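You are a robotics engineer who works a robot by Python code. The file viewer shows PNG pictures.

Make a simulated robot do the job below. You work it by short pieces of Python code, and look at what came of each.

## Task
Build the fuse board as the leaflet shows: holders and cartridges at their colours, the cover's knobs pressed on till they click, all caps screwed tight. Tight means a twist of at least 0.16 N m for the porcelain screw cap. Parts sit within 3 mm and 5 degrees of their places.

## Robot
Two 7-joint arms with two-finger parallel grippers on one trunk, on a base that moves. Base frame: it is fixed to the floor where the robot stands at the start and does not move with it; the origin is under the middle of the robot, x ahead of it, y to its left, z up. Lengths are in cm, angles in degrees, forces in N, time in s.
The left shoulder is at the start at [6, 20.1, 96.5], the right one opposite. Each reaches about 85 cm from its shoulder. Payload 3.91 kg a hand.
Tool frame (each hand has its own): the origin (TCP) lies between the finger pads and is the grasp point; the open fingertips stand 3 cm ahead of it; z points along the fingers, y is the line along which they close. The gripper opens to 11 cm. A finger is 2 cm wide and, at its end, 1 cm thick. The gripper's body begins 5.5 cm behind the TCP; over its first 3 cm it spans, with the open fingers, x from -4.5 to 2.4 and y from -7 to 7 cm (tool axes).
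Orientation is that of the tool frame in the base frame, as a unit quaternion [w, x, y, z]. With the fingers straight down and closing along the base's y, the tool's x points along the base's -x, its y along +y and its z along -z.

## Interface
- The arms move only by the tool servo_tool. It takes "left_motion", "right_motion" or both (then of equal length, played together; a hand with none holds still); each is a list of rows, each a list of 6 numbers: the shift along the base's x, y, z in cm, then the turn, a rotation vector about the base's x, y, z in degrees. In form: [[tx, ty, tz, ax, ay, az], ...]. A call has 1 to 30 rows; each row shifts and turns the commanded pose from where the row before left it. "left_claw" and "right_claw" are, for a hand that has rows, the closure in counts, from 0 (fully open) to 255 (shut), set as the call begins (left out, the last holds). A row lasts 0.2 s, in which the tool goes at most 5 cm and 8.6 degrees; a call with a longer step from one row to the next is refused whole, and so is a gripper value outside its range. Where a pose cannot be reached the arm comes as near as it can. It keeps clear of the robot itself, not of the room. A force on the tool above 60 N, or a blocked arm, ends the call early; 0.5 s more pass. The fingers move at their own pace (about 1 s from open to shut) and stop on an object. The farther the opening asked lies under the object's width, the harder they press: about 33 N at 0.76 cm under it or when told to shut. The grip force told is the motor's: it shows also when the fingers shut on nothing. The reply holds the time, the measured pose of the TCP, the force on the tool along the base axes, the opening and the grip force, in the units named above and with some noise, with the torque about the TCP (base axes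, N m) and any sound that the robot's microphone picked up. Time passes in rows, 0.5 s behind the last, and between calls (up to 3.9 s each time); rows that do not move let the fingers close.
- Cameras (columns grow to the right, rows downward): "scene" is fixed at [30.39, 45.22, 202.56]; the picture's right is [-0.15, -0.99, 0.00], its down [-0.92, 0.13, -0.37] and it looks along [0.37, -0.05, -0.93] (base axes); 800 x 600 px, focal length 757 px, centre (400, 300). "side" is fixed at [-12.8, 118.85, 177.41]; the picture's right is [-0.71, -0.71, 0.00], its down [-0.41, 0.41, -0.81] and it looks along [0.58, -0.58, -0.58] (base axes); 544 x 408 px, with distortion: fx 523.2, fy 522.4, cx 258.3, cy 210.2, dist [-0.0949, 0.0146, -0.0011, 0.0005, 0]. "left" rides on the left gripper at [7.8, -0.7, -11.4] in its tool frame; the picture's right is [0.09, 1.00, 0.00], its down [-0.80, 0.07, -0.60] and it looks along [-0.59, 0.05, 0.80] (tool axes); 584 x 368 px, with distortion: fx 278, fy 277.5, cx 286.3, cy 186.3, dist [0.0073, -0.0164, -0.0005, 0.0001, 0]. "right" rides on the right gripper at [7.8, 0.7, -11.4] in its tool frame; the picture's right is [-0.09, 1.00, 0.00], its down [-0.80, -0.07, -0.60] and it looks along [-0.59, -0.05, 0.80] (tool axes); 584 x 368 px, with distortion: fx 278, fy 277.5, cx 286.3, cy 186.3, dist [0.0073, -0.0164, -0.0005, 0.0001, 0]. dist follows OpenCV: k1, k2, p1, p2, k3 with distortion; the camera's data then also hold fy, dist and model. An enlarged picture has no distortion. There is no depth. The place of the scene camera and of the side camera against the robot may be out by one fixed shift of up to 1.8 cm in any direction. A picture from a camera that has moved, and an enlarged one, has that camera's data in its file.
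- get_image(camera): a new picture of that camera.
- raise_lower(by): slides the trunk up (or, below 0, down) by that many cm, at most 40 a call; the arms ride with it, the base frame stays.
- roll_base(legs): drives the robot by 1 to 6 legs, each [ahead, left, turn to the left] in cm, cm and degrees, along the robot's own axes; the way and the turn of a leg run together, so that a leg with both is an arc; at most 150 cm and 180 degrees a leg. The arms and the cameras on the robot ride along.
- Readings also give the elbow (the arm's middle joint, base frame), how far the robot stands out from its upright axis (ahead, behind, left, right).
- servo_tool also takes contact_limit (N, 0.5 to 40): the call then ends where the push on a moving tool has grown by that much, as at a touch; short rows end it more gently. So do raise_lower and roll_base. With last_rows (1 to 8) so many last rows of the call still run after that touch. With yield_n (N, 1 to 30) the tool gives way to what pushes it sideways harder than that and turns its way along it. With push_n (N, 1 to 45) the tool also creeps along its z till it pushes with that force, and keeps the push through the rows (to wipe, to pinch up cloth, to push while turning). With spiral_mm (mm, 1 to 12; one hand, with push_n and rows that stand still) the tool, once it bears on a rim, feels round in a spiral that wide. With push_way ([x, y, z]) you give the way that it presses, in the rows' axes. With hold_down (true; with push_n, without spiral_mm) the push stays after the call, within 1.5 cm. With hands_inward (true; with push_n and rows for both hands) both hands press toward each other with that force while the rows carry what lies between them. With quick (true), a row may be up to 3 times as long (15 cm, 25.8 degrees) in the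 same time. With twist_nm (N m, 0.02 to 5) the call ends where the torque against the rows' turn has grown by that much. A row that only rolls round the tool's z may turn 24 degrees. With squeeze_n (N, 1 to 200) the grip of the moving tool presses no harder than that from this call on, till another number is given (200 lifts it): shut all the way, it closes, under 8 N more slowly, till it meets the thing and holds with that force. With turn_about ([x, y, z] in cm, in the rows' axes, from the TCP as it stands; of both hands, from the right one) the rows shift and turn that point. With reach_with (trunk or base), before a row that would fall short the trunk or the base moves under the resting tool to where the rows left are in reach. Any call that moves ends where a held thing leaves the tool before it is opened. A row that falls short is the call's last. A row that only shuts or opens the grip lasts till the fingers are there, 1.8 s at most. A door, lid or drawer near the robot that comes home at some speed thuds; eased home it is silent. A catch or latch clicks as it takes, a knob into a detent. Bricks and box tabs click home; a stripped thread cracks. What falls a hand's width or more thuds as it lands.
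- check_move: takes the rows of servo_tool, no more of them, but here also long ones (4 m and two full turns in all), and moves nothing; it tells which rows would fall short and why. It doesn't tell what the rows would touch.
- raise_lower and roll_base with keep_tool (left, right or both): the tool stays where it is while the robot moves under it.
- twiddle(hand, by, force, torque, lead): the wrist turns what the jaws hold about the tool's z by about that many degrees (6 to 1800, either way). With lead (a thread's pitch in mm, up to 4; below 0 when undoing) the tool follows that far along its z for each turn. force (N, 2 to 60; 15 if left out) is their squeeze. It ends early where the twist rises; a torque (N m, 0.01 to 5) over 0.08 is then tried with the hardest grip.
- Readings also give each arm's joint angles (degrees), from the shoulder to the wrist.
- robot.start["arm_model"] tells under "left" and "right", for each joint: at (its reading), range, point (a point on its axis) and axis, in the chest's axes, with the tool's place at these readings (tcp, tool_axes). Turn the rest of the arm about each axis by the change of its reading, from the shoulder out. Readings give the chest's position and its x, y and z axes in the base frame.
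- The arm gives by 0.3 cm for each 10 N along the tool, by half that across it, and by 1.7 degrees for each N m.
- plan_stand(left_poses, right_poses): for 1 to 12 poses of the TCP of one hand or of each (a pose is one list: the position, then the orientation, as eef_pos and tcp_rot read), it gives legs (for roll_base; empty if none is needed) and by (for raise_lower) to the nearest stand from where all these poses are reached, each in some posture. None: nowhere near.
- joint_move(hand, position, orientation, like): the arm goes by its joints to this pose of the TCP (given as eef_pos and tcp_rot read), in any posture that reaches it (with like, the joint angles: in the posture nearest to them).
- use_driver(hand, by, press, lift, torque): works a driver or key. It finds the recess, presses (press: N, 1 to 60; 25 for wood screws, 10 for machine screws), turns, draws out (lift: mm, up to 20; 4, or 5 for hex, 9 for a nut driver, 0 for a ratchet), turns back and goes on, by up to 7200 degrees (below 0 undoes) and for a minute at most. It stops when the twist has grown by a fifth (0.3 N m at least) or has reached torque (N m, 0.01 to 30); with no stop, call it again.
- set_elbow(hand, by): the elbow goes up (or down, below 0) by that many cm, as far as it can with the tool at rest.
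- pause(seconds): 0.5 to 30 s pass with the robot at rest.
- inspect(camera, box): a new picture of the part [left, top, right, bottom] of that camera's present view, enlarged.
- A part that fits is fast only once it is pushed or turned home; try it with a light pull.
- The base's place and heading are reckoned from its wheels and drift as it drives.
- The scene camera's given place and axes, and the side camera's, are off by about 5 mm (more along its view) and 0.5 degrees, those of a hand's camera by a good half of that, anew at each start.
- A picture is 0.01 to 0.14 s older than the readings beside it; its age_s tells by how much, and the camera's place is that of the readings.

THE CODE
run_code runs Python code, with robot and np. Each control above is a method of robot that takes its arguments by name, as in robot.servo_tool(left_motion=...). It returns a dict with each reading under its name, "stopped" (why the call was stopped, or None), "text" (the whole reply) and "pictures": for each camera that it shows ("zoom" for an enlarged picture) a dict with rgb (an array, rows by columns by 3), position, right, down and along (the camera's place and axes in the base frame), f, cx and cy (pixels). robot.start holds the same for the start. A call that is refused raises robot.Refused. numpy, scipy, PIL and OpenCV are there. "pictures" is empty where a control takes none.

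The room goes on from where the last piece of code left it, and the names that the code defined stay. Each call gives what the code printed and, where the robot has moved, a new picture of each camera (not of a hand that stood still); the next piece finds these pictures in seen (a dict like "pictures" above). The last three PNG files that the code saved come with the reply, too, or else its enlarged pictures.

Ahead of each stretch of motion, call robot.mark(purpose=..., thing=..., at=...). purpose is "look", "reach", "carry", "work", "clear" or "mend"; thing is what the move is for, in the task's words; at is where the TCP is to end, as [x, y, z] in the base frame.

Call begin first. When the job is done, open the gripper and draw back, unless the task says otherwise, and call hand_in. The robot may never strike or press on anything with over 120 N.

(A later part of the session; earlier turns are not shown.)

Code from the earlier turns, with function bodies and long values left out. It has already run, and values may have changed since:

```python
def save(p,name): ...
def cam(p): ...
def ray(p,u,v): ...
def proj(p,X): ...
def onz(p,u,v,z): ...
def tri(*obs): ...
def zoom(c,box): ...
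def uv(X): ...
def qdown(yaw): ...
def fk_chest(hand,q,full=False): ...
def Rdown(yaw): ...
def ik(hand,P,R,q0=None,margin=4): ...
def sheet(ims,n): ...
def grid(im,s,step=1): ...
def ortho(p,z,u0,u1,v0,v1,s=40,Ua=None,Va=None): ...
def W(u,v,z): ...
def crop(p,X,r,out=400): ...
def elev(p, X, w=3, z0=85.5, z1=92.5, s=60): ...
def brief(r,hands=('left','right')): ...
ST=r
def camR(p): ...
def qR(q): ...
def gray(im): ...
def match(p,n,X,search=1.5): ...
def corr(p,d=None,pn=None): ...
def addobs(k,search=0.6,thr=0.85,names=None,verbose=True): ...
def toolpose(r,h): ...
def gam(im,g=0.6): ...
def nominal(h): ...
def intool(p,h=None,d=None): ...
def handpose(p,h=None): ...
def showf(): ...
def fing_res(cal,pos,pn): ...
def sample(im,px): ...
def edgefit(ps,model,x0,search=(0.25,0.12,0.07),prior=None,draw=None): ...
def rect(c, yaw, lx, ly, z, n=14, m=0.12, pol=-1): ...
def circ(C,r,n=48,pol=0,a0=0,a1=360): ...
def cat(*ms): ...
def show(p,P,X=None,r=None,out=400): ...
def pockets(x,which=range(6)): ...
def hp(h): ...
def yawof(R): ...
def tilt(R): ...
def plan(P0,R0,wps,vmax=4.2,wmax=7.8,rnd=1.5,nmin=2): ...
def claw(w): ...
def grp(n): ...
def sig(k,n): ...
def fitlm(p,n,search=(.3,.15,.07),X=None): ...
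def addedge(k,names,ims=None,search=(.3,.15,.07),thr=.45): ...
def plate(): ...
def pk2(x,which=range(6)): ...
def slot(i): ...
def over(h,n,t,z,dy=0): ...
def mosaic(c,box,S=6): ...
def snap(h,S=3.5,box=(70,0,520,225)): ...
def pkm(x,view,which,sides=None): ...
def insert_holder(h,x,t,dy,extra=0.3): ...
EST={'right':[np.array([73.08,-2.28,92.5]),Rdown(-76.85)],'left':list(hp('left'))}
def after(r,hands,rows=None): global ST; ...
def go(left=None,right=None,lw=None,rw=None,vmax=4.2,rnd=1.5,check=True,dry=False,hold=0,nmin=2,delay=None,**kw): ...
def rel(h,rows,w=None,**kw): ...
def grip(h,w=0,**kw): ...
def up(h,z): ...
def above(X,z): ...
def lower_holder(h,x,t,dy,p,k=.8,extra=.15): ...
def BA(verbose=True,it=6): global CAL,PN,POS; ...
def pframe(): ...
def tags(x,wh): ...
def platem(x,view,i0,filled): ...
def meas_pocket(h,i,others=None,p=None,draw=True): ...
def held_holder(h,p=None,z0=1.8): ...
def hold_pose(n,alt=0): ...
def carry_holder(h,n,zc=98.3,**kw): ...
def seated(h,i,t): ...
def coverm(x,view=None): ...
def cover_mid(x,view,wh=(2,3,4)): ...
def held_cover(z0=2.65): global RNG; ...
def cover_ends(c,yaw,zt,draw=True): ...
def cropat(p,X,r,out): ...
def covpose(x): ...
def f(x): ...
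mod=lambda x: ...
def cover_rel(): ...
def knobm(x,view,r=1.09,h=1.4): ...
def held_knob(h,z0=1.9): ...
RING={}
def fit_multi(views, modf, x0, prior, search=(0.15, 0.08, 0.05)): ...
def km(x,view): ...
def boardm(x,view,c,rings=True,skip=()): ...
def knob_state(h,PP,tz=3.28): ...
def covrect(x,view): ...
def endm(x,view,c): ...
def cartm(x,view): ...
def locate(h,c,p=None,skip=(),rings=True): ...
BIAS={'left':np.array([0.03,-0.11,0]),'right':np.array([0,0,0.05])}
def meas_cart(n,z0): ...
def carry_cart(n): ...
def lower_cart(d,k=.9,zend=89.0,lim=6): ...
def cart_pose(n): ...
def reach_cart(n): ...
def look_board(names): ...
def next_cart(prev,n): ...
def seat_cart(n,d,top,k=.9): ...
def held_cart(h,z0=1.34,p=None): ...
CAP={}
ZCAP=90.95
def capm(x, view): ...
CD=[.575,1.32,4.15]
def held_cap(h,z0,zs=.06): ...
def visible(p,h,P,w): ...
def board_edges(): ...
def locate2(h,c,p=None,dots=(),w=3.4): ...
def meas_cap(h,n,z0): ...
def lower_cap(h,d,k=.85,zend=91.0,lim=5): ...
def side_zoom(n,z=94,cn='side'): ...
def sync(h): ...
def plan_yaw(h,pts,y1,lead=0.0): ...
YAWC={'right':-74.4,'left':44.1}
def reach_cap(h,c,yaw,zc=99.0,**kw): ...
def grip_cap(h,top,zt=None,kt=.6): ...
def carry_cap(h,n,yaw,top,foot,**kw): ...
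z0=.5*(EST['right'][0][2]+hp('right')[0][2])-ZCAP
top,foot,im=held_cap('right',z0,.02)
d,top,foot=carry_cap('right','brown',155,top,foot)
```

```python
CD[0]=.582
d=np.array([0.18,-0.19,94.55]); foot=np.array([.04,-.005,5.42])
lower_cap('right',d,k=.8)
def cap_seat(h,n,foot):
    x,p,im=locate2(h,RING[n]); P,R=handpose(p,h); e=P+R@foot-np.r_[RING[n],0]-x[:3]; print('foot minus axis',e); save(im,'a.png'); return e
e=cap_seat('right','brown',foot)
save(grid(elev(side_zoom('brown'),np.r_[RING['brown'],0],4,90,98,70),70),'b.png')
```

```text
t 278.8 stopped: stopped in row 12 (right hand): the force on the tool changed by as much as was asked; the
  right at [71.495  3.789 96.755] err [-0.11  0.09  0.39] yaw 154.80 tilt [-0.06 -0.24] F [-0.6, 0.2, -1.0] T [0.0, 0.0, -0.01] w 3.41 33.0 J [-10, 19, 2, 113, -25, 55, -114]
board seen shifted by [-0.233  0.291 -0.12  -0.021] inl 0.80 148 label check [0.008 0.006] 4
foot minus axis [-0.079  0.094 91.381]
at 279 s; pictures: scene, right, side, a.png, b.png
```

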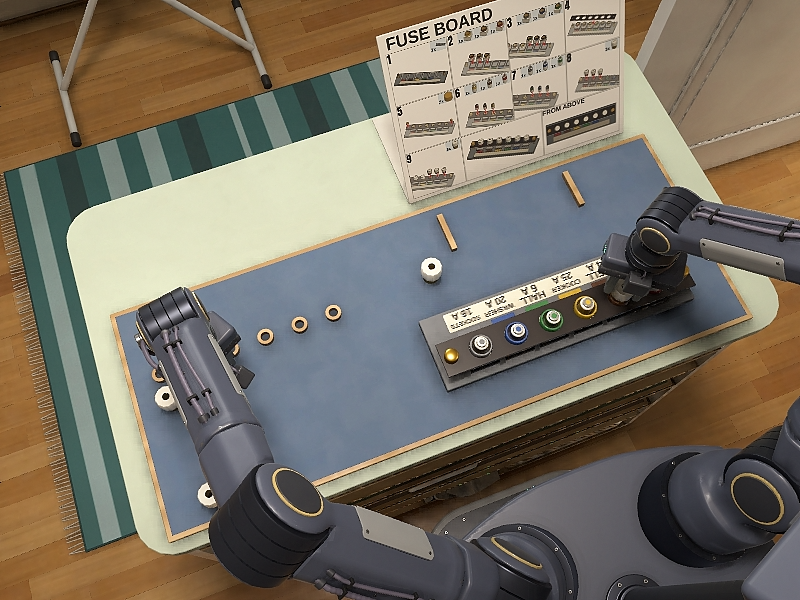

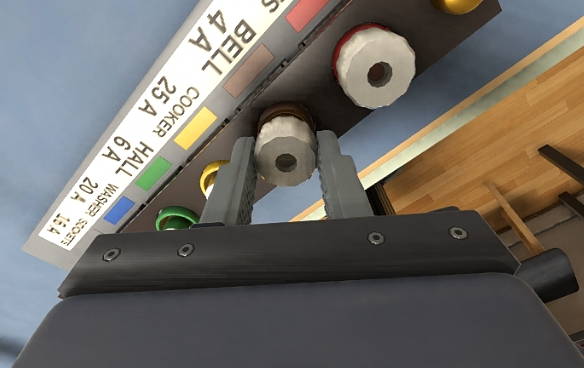

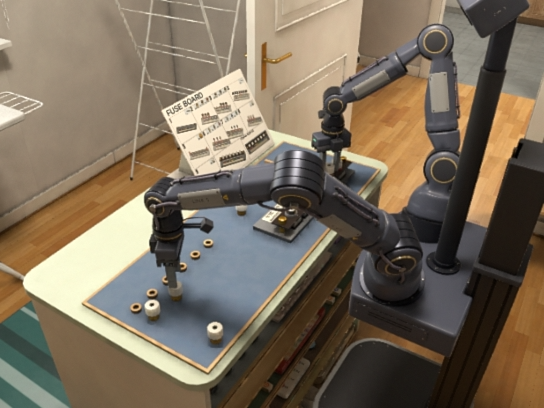

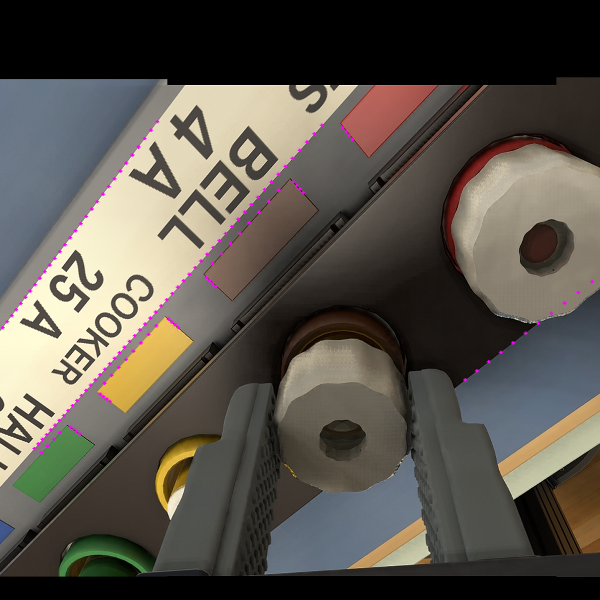

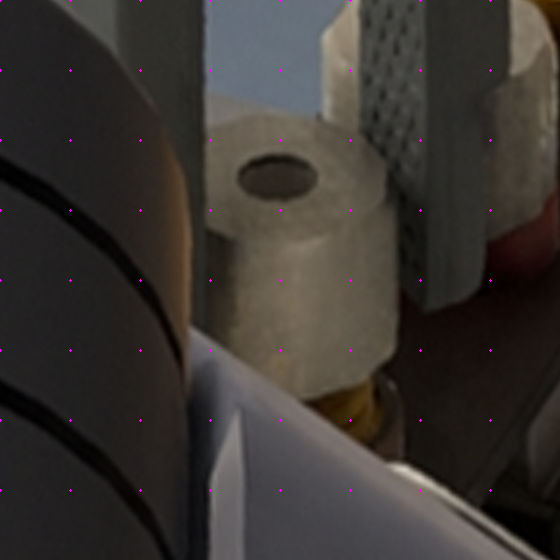

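```python
def stroke(h,deg,shift=(0,0),push=3,twist=.25,slow=0):
    rows=[[shift[0],shift[1],0,0,0,-8]]; rest=deg-8-slow-16-(0 if slow else 10); n=int(np.ceil(rest/22))
    rows+=[[0,0,0,0,0,-16]]+[[0,0,0,0,0,-rest/n]]*n
    if slow: m=int(np.ceil((slow-12)/5.)); rows+=[[0,0,0,0,0,-12]]+[[0,0,0,0,0,-(slow-12)/m]]*m
    else: rows+=[[0,0,0,0,0,-10]]
    c=robot.check_move(**{h+'_motion':rows})['text']
    if 'every row' not in c: print(c); raise RuntimeError('not moved')
    y0=yawof(hp(h)[1]); r=rel(h,rows,push_n=push,twist_nm=twist); E,RE=EST[h]
    M=.5*(hp(h)[0]+np.array(r[h+'_eef_pos'])); EST[h][0][2]=M[2]-r[h+'_wrist_force'][2]*.03
    if r['stopped']: sync(h)
    done=(y0-yawof(hp(h)[1]))%360; YAWC[h]-=done; print('  turned %.1f'%done); return r,done
def regrip(h,deg,zt=1.2,ztop=None):
    F=np.array(ST[h+'_wrist_force']); grip(h,4.3); n=int(np.ceil((deg-8-16-12)/23.5))
    rel(h,[[0,0,0,0,0,8],[0,0,0,0,0,16]]+[[0,0,0,0,0,(deg-36)/n]]*n+[[0,0,0,0,0,12],[0]*6]); YAWC[h]+=deg
    P,R=hp(h); z0=.5*(P[2]+ST[h+'_eef_pos'][2])-ztop; p=zoom(h,[217,90,357,200])|{'cam':h}; q=corr(p); best=None
    for x0 in(-.2,0,.2):
        x,i=fit_multi([q],lambda x,v:circ(x[:3],CD[0],n=36,pol=1),[*(P+R@[x0,0,z0])],[1,1,.0005],(.25,.12,.07))
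        if best is None or i>best[1]: best=(x,i)
    t=R.T@(best[0]-P); print('  cap in open fingers',t,'inl %.2f'%best[1]); save(show(q,circ(best[0],CD[0],36)[0],r=3.5,out=500),'a.png')
    if best[1]<.7 or np.linalg.norm(t[:2])>.4: raise RuntimeError('look first')
    e=R@[t[0]-XG[h],t[1],0]*.6; e[2]=(zt-t[2])*.7
    return rel(h,[e,[0]*3,[0]*3],w=0) if np.linalg.norm(e)>.08 else grip(h,0)
XG={'right':-.1,'left':0}
robot.mark(purpose='work',thing='screw cap',at=above(RING['brown'],95.7))
r,tot=stroke('right',270,(.11,-.09))
save(grid(elev(side_zoom('brown'),np.r_[RING['brown'],0],4,90,98,70),70),'b.png')
```

```text
t 282.2 stopped: None
  right at [71.565  3.605 96.563] err [-0.13  0.03 -0.29] yaw -115.58 tilt [-0.09 -0.5 ] F [-1.9, -2.6, 2.4] T [-0.06, 0.13, 0.04] w 3.41 33.4 J [-52, 28, -51, 113, 1, 50, 131]
  turned 270.4
at 282 s; pictures: scene, right, side, b.png
```

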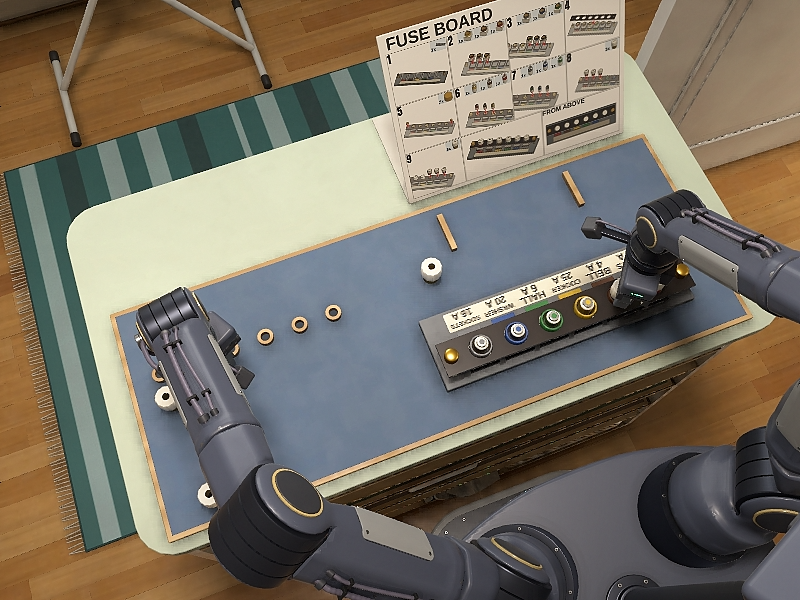

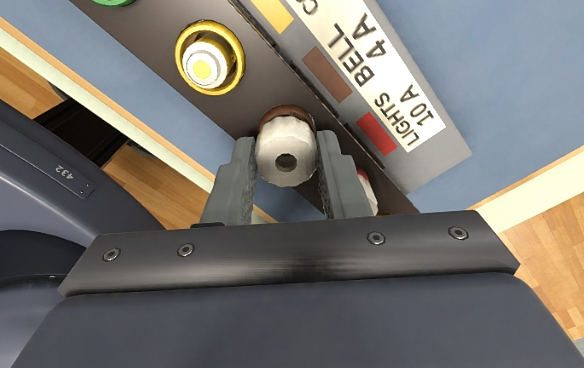

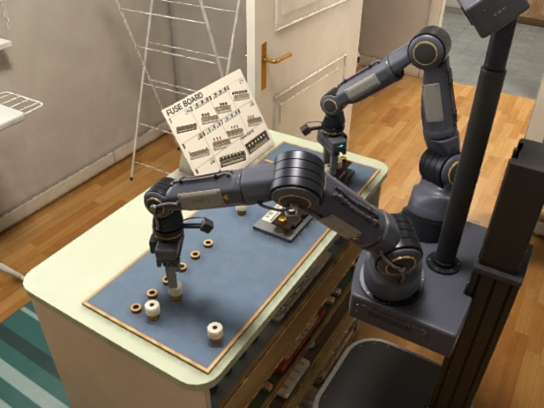

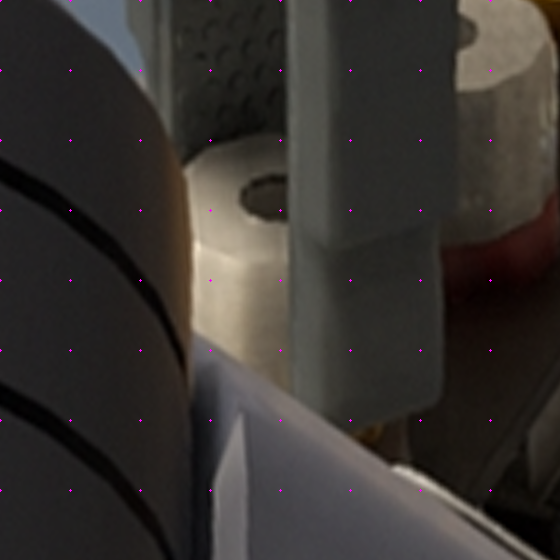

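```python
for k in range(2):
    regrip('right',270,ztop=95.5-tot/1000)
    r,a=stroke('right',270); tot+=a
    if r['stopped']: break
print(tot); save(grid(elev(side_zoom('brown'),np.r_[RING['brown'],0],4,90,98,70),70),'b.png')
```

```text
t 283.4 stopped: None
  right at [71.596  3.663 96.574] err [-0.12  0.05  0.07] yaw -115.73 tilt [-0.04 -0.47] F [-0.5, 0.1, 0.3] T [-0.01, -0.03, 0.01] w 4.29 0.1 J [-52, 28, -51, 113, 1, 51, 132]
t 286.8 stopped: None
  right at [71.629  3.716 96.546] err [-0.06  0.1   0.04] yaw 155.09 tilt [-0.02 -0.15] F [0.3, -0.4, -0.1] T [0.0, -0.01, 0.02] w 4.29 0.0 J [-5, 20, 7, 113, -27, 55, -113]
  cap in open fingers [-0.177  0.025  1.316] inl 0.95
t 287.9 stopped: None
  right at [71.676  3.695 96.404] err [ 0.06  0.06 -0.06] yaw 155.13 tilt [-0.18 -0.34] F [-0.3, -1.7, 0.9] T [-0.04, 0.03, -0.02] w 3.42 32.8 J [-5, 20, 7, 112, -27, 55, -113]
t 291.3 stopped: None
  right at [71.665  3.657 96.114] err [ 0.02  0.01 -0.35] yaw -115.32 tilt [ 0.1  -0.13] F [0.4, -1.9, 1.3] T [-0.1, 0.02, 0.02] w 3.42 33.1 J [-48, 26, -46, 113, -2, 50, 134]
  turned 270.4
t 292.6 stopped: None
  right at [71.673  3.798 96.122] err [0.03 0.11 0.03] yaw -115.31 tilt [-0.07  0.18] F [-0.3, 0.3, 0.6] T [-0.02, 0.01, 0.05] w 4.31 0.1 J [-47, 26, -45, 113, -2, 49, 134]
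t 295.8 stopped: None
  right at [71.665  3.757 96.125] err [0.01 0.05 0.06] yaw 155.28 tilt [-0.1  -0.18] F [0.0, -0.2, -0.8] T [0.0, -0.01, -0.01] w 4.31 0.1 J [-2, 21, 11, 113, -29, 55, -112]
  cap in open fingers [-0.152  0.024  1.166] inl 0.97
t 297.0 stopped: None
  right at [71.519  3.695 96.046] err [-0.14 -0.04 -0.06] yaw 154.86 tilt [-0.15 -0.24] F [-0.1, 0.3, 0.2] T [0.05, -0.05, 0.02] w 3.37 33.0 J [-2, 21, 11, 113, -29, 55, -111]
t 300.4 stopped: None
  right at [71.615  3.555 95.812] err [-0.02 -0.12 -0.34] yaw -115.38 tilt [ 0.24 -0.42] F [0.9, -3.0, 2.2] T [-0.09, 0.05, -0.04] w 3.37 33.0 J [-45, 26, -42, 113, -5, 49, 137]
  turned 270.2
811.0628459431837
at 300 s; pictures: scene, right, side, a.png, b.png
```

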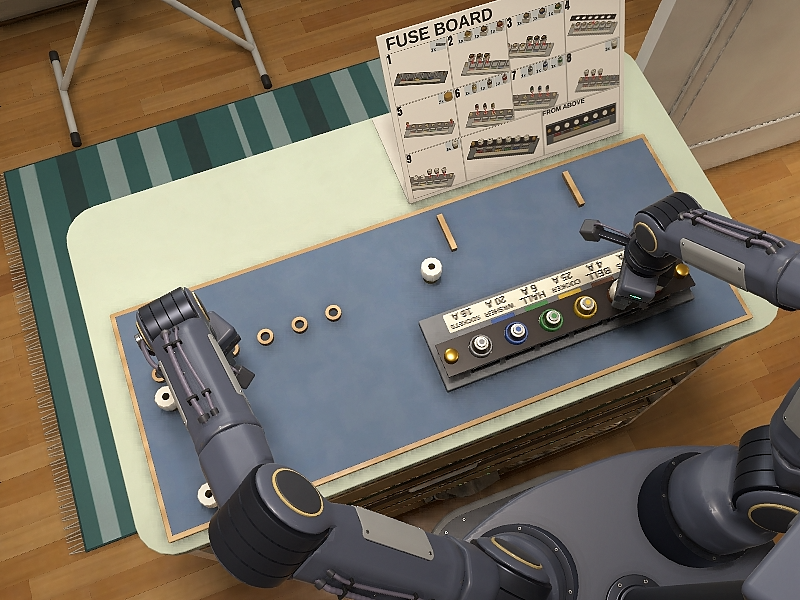

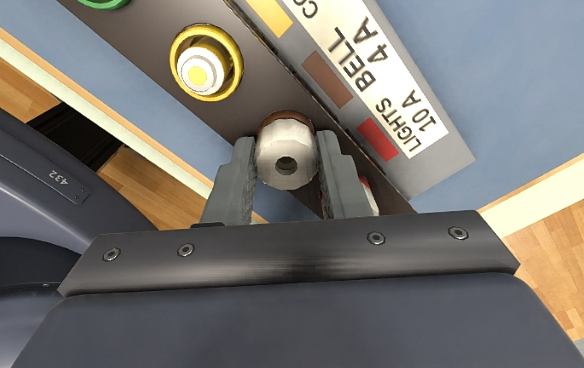

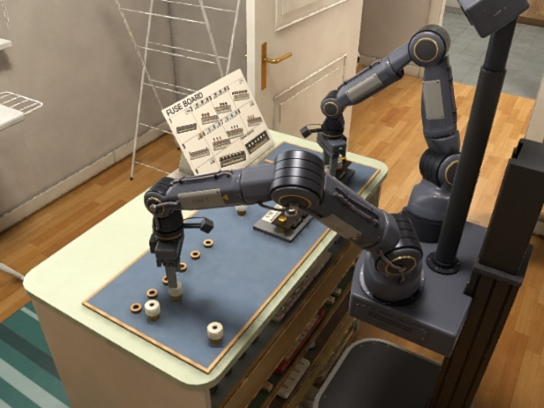

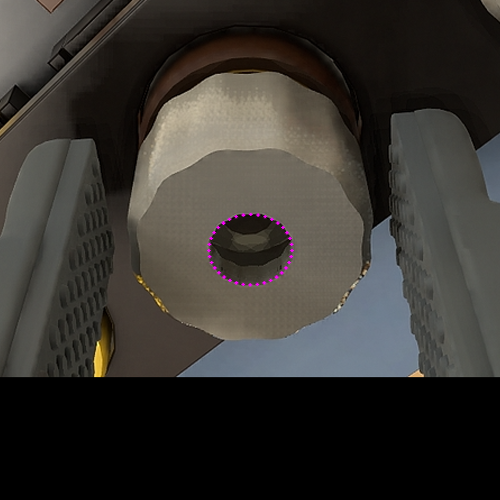

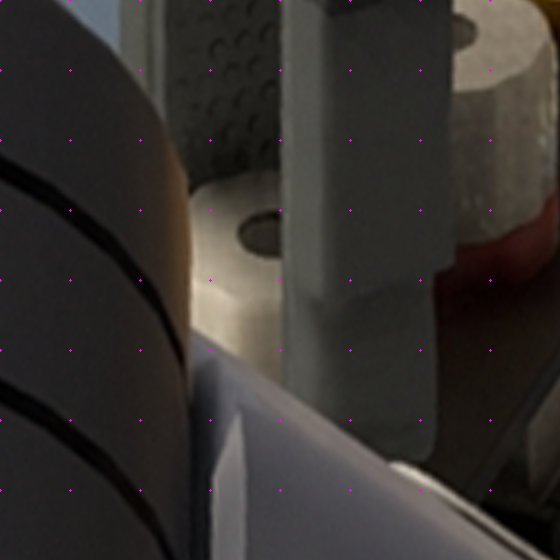

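```python
def last_stroke(h,fast,slow,twist=.2,step=6):
    n=int(np.ceil((fast-24-12)/22)); m=int(round(slow/step)); rows=[[0,0,0,0,0,-a] for a in [8,16]+[(fast-36)/n]*n+[12]+[step]*m][:30]
    c=robot.check_move(**{h+'_motion':rows})['text']
    if 'every row' not in c: print(c); raise RuntimeError('not moved')
    y0=yawof(hp(h)[1]); r=rel(h,rows,push_n=3,twist_nm=twist); sync(h); done=(y0-yawof(hp(h)[1]))%360; YAWC[h]-=done; print('  turned %.1f'%done); return r,done
def lean(h,deg):
    n=max(2,int(np.ceil(deg/2))); r=rel(h,[[0,0,0,0,0,-deg/n]]*n+[[0]*6]*2,twist_nm=.42); YAWC[h]-=deg; return r[h+'_torque'][2]
regrip('right',270,ztop=95.5-tot/1000)
r,a=last_stroke('right',172,114); tot+=a; print(tot)
```

```text
t 301.4 stopped: None
  right at [71.596  3.711 95.78 ] err [-0.02 -0.    0.05] yaw -115.16 tilt [0.32 0.07] F [0.1, -0.3, -0.4] T [0.02, 0.0, 0.04] w 4.28 0.0 J [-45, 26, -42, 114, -4, 48, 136]
t 304.5 stopped: None
  right at [71.663  3.704 95.742] err [ 0.05 -0.02 -0.01] yaw 155.28 tilt [-0.01  0.04] F [0.0, 0.6, -0.1] T [-0.02, 0.0, 0.0] w 4.28 0.0 J [1, 21, 14, 113, -30, 55, -110]
  cap in open fingers [-0.145 -0.044  1.053] inl 0.97
t 305.9 stopped: None
  right at [71.542  3.762 95.797] err [-0.07  0.03 -0.05] yaw 155.21 tilt [-0.05 -0.17] F [-0.2, -0.7, -0.5] T [-0.01, -0.04, 0.02] w 3.42 33.4 J [0, 21, 14, 113, -30, 55, -110]
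t 311.5 stopped: stopped in row 25 (right hand): the torque grew by the amount asked; the commanded pose is
  right at [71.603  3.618 95.519] err [-0.01 -0.08 -0.33] yaw -101.85 tilt [ 0.06 -0.61] F [1.5, -4.0, 0.3] T [0.02, -0.05, -0.22] w 3.42 32.8 J [-41, 25, -37, 114, -8, 49, 126]
  turned 257.1
1068.1169093332815
at 312 s; pictures: scene, right, side, a.png
```

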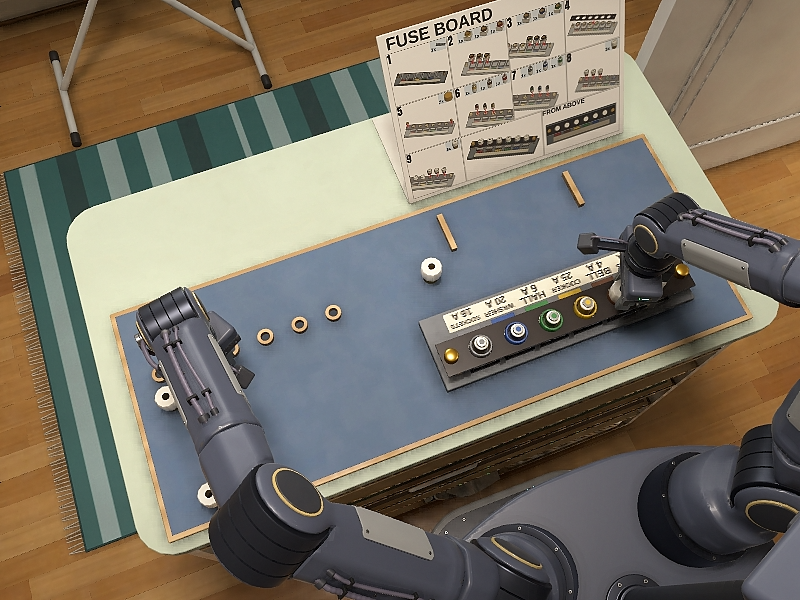

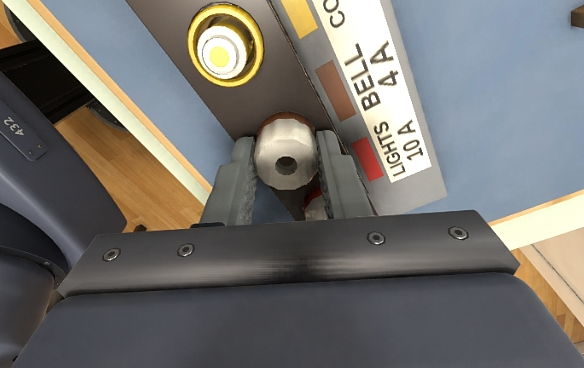

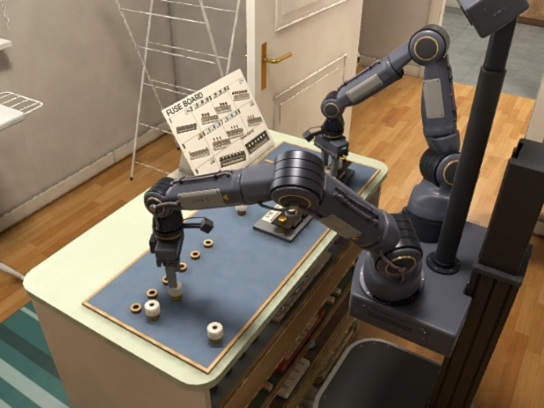

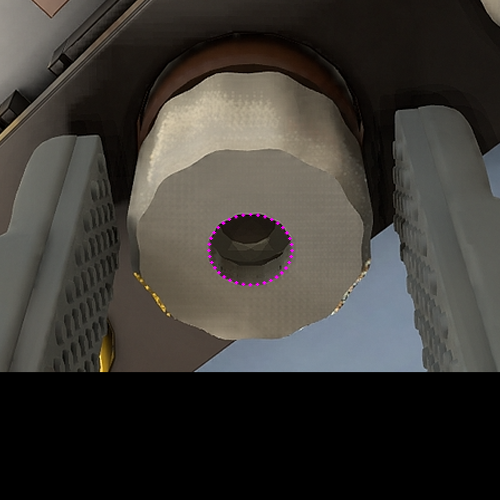

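```python
def lean(h,deg,shift=(0,0)):
    n=max(2,int(np.ceil(deg/2))); r=rel(h,[[shift[0]/n,shift[1]/n,0,0,0,-deg/n]]*n+[[0]*6]*2); YAWC[h]-=deg; return r[h+'_torque'][2]
print(lean('right',10,(0.01,-0.04)))
```

```text
t 313.0 stopped: None
  right at [71.646  3.595 95.522] err [ 0.05  0.01 -0.04] yaw -110.64 tilt [ 0.14 -0.66] F [0.2, -3.8, 1.6] T [-0.01, -0.07, 0.26] w 3.42 33.1 J [-43, 25, -39, 114, -7, 49, 134]
0.26
at 313 s; pictures: scene, right, side
```

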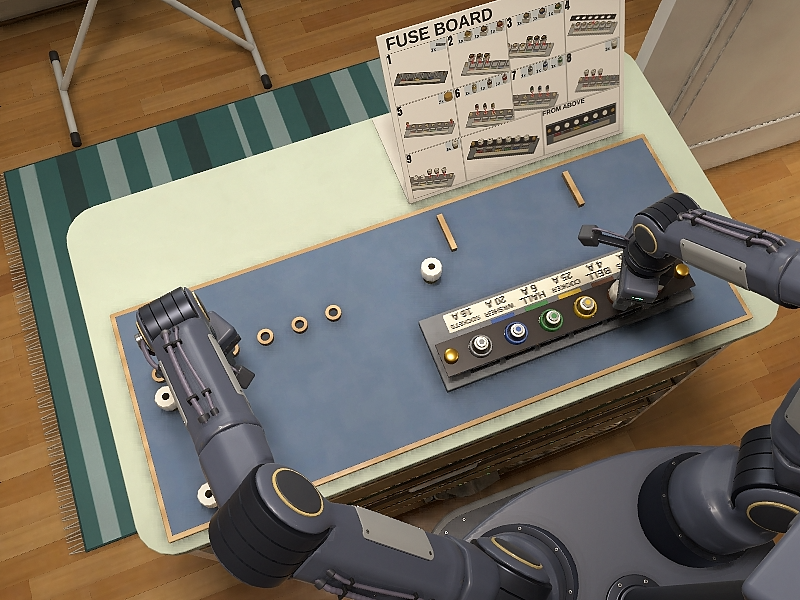

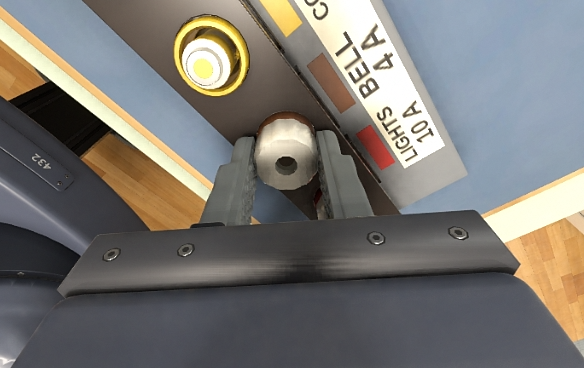

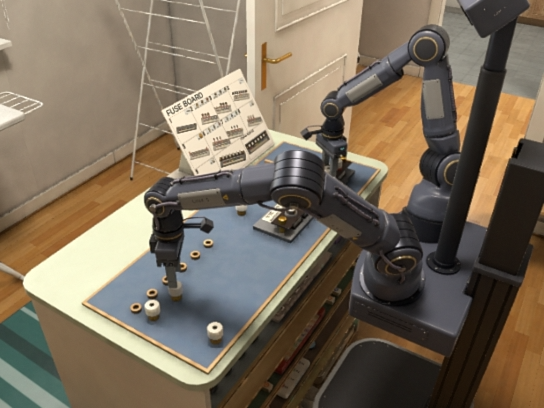

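```python
from PIL import Image
a=robot.get_image(camera='scene')['pictures']['scene']['rgb']; b=robot.get_image(camera='side')['pictures']['side']['rgb']
save(a,'a.png'); save(b,'b.png')
```

```text
at 313 s; pictures: a.png, b.png
```

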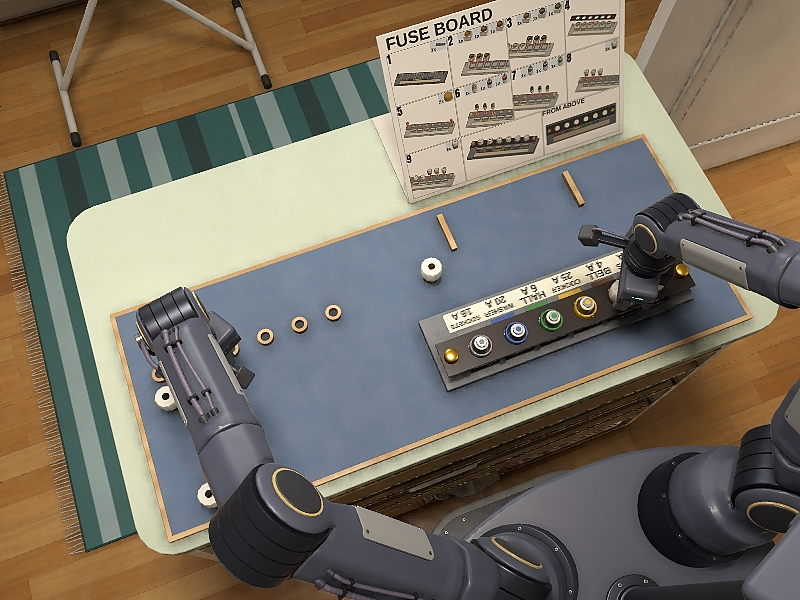

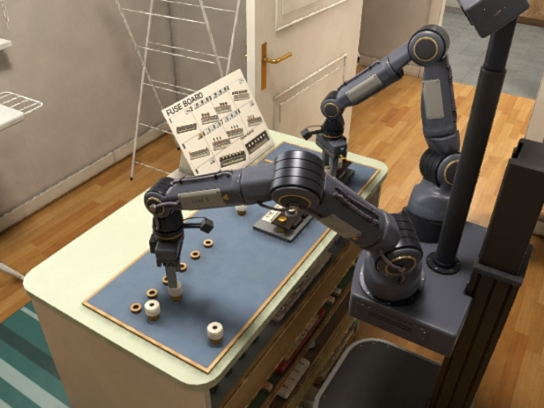

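```python
h='right'
robot.mark(purpose='clear',thing='screw cap on the brown holder',at=list(above(EST[h][0],99.3)))
r=grip(h,4.7); sync(h); print(EST[h][0], yawof(EST[h][1]), YAWC[h], ST['right_joint angles'])
top=reach_cap(h,'C',45.6,zc=99.3)
print(ST['right_joint angles'])
```

```text
t 314.5 stopped: None
  right at [71.594  3.665 95.508] err [ 0.01  0.02 -0.01] yaw -111.00 tilt [ 0.09 -0.66] F [-0.3, 0.5, 0.3] T [0.0, 0.0, -0.01] w 4.69 0.1 J [-43, 26, -39, 114, -6, 49, 134]
[71.598  3.658 95.499] -110.99727167155359 -113.11690933328151 [-42.7, 25.5, -39.1, 113.5, -6.5, 48.7, 134.1]
t 319.3 stopped: None
  right at [81.278 32.289 92.226] err [ 0.15 -0.01  0.1 ] yaw 45.98 tilt [-0.02 -0.29] F [0.0, -0.8, -0.8] T [0.01, -0.01, 0.02] w 4.69 0.1 J [-30, 66, 3, 56, -21, 71, 7]
cap top [-0.091  0.19   1.237] foot [-0.121  0.198  5.437] inl 0.97
[-29.6, 65.5, 3.0, 55.5, -21.1, 71.2, 6.8]
at 319 s; pictures: scene, right, side, a.png
```

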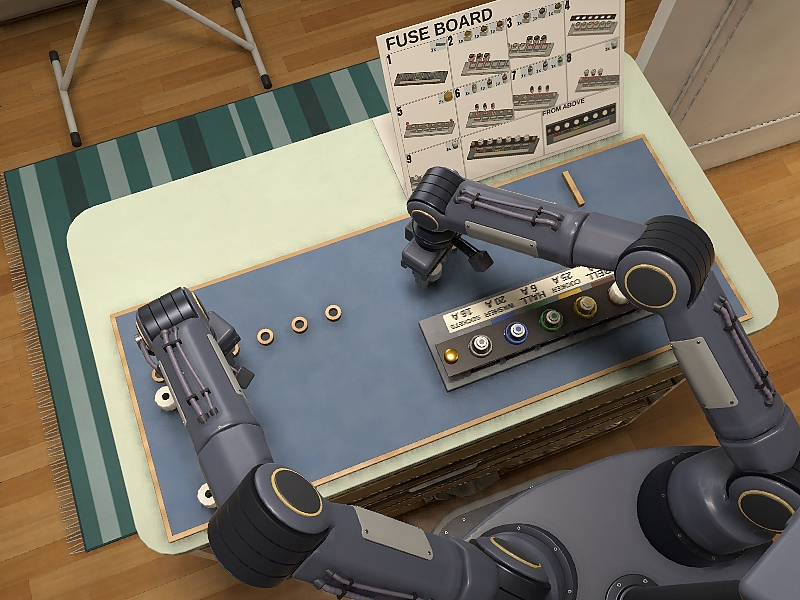

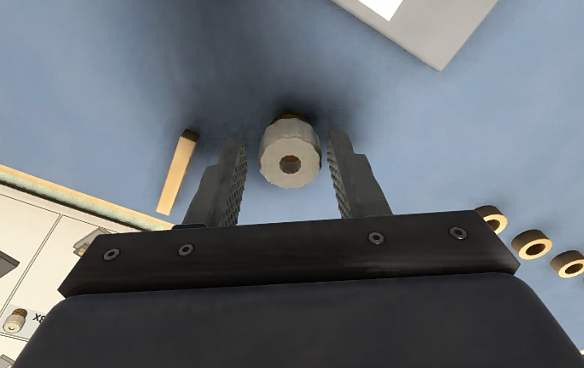

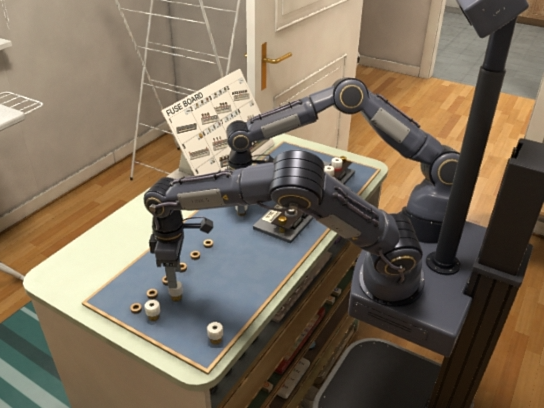

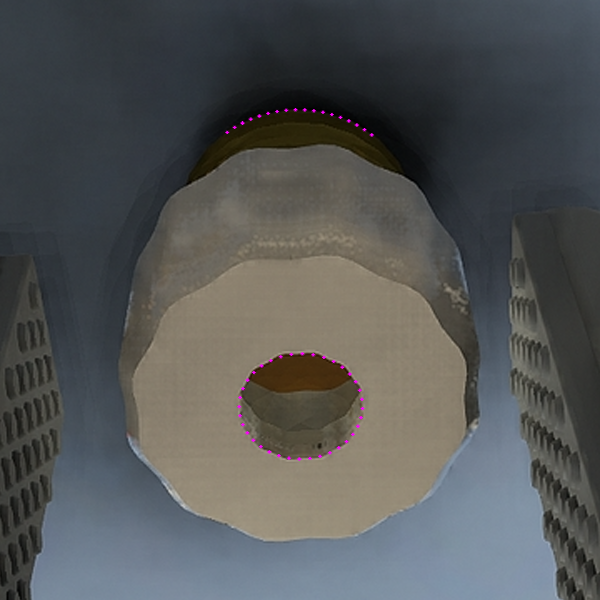

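```python
r=grip_cap(h,top+[0.1,0,0],1.15)
z0=.5*(EST[h][0][2]+hp(h)[0][2])-ZCAP; top,foot,im=held_cap(h,z0,.02); save(im,'a.png')
```

```text
t 320.4 stopped: None
  right at [81.176 32.429 92.156] err [0.12 0.02 0.07] yaw 45.91 tilt [-0.12 -0.05] F [-0.5, 0.3, -0.7] T [0.0, 0.0, -0.01] w 3.4 32.8 J [-30, 66, 3, 56, -21, 71, 7]
cap top [-0.15  -0.016  1.153] foot [-0.164 -0.007  5.353] inl 0.97
at 320 s; pictures: scene, right, side, a.png
```

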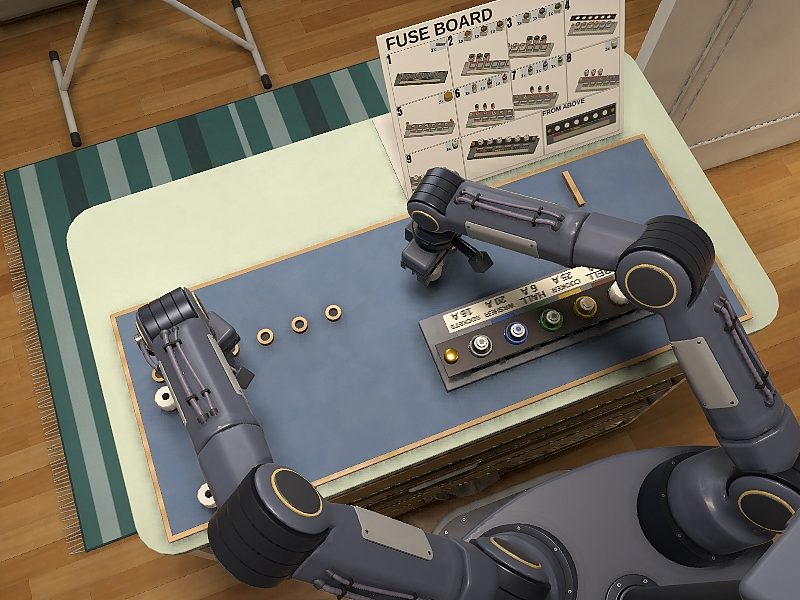

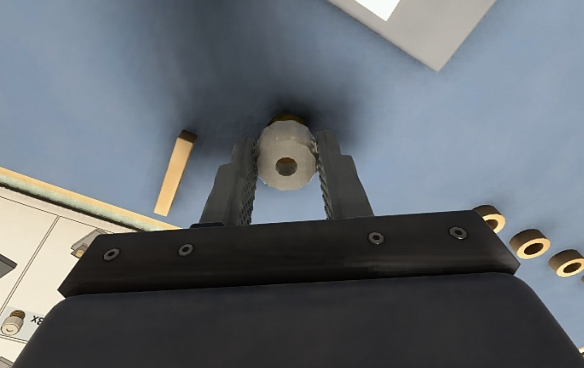

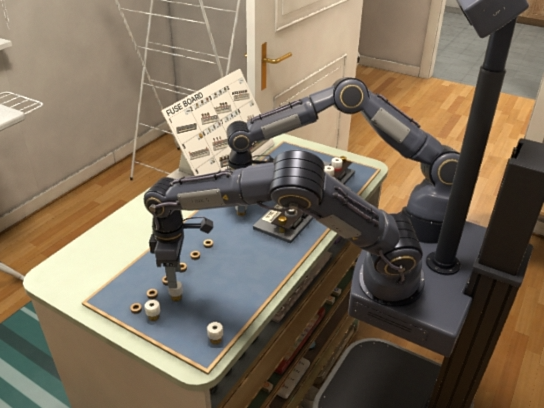

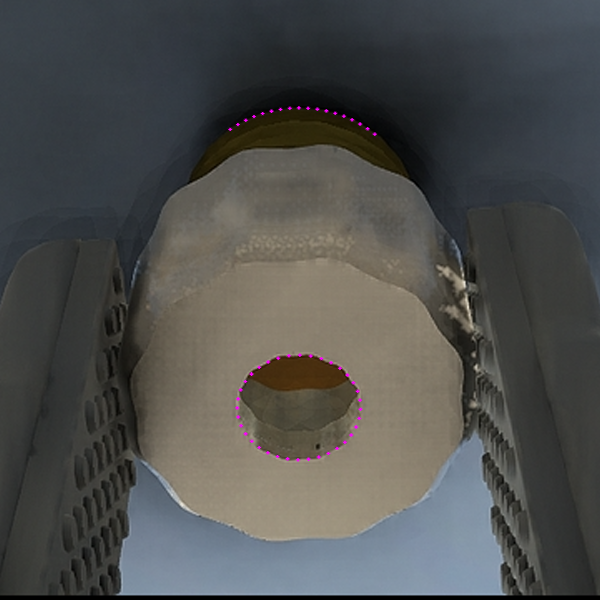

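```python
BIAS['right']=np.array([-0.1,0.22,0.05])
d,top,foot=carry_cap(h,'yellow',155,top,foot)
print(ST["right joints allow a turn about the tool's z of"])
```

```text
t 324.3 stopped: None
  right at [70.406  9.294 99.83 ] err [-0.06 -0.18  0.07] yaw 154.87 tilt [-0.22 -0.25] F [0.8, 0.3, 0.1] T [0.0, 0.03, -0.02] w 3.4 32.7 J [-1, 23, 25, 108, -31, 64, -100]
board seen shifted by [-0.131  0.196  0.137 -0.007] inl 0.84 155 label check [0.004 0.02 ] 4
cap top [-0.146 -0.02   1.156] foot [-0.163  0.001  5.356] inl 0.86
foot minus holder axis [-0.057 -0.217 94.367] top minus axis [-0.016 -0.188 98.567]
[360.0, -100.0]
at 324 s; pictures: scene, right, side, a.png
```

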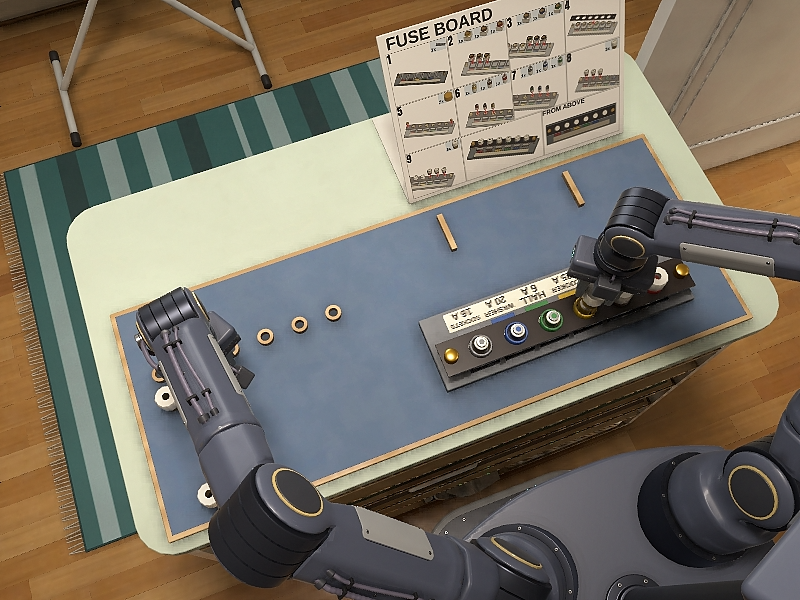

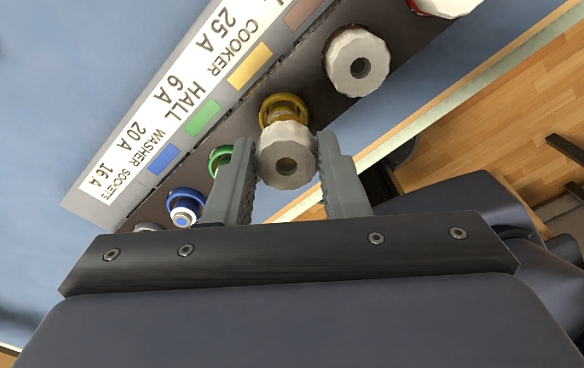

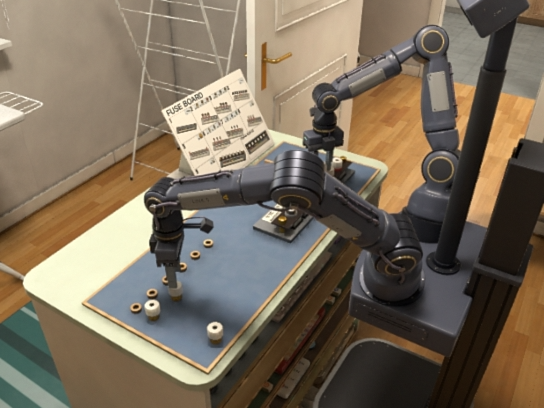

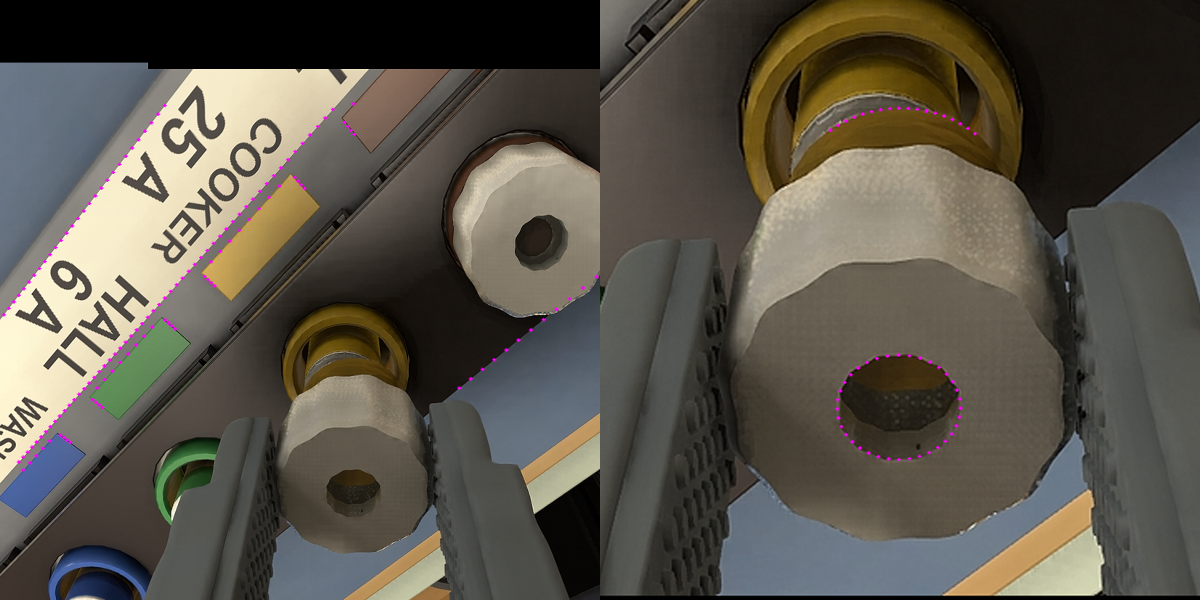

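```python
r=lower_cap(h,d,k=.65); e=cap_seat(h,'yellow',foot)
```

```text
t 327.1 stopped: stopped in row 11 (right hand): the force on the tool changed by as much as was asked; the
  right at [70.405  9.425 96.713] err [-0.07 -0.12  0.34] yaw 154.73 tilt [-0.13 -0.13] F [-0.3, -1.0, -1.1] T [0.01, -0.05, 0.03] w 3.4 33.6 J [-1, 26, 24, 110, -34, 59, -98]
board seen shifted by [-0.106  0.088 -0.03  -0.11 ] inl 0.90 156 label check [0.004 0.028] 4
foot minus axis [-0.006  0.013 91.341]
at 327 s; pictures: scene, right, side, a.png
```

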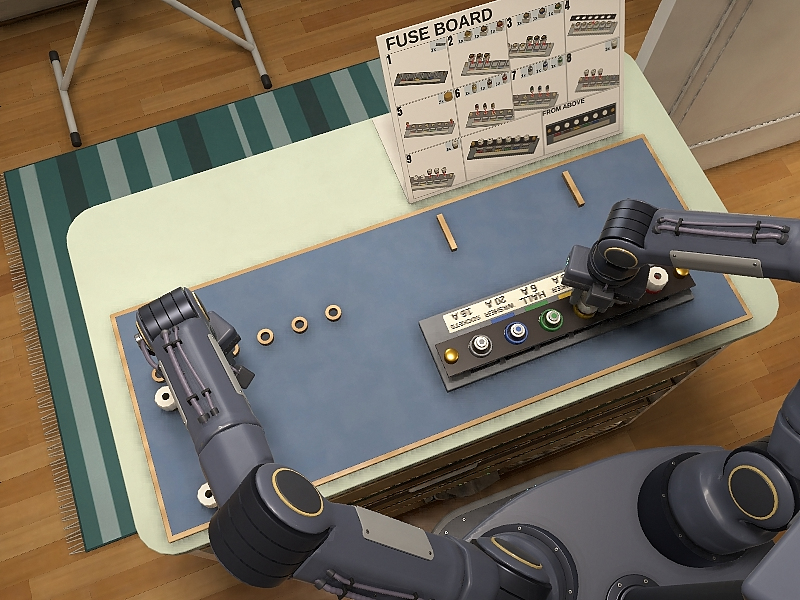

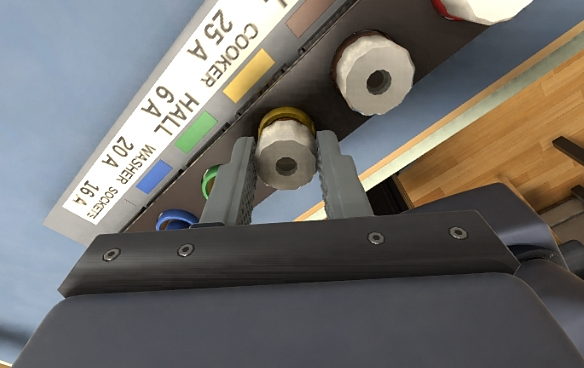

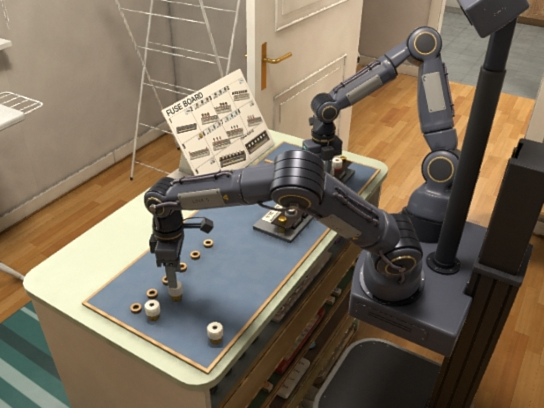

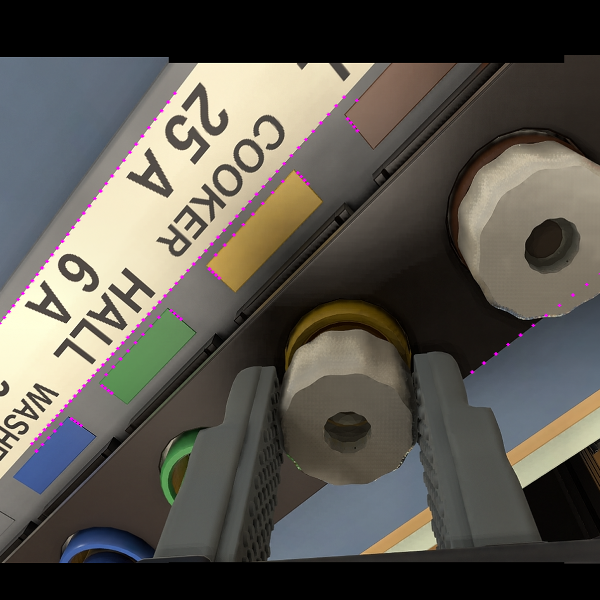

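```python
robot.mark(purpose='work',thing='screw cap on the yellow holder',at=list(np.r_[RING['yellow'],95.6]))
r,tot=stroke(h,270); print(tot, EST[h][0])
```

```text
t 330.4 stopped: None
  right at [70.367  9.534 96.422] err [-0.07 -0.01 -0.37] yaw -114.81 tilt [-0.33  0.07] F [-2.4, -0.9, 1.6] T [0.05, 0.07, 0.04] w 3.4 32.7 J [-46, 28, -33, 111, -6, 51, 147]
  turned 269.5
269.5448650865658 [70.476  9.557 96.374]
at 330 s; pictures: scene, right, side
```

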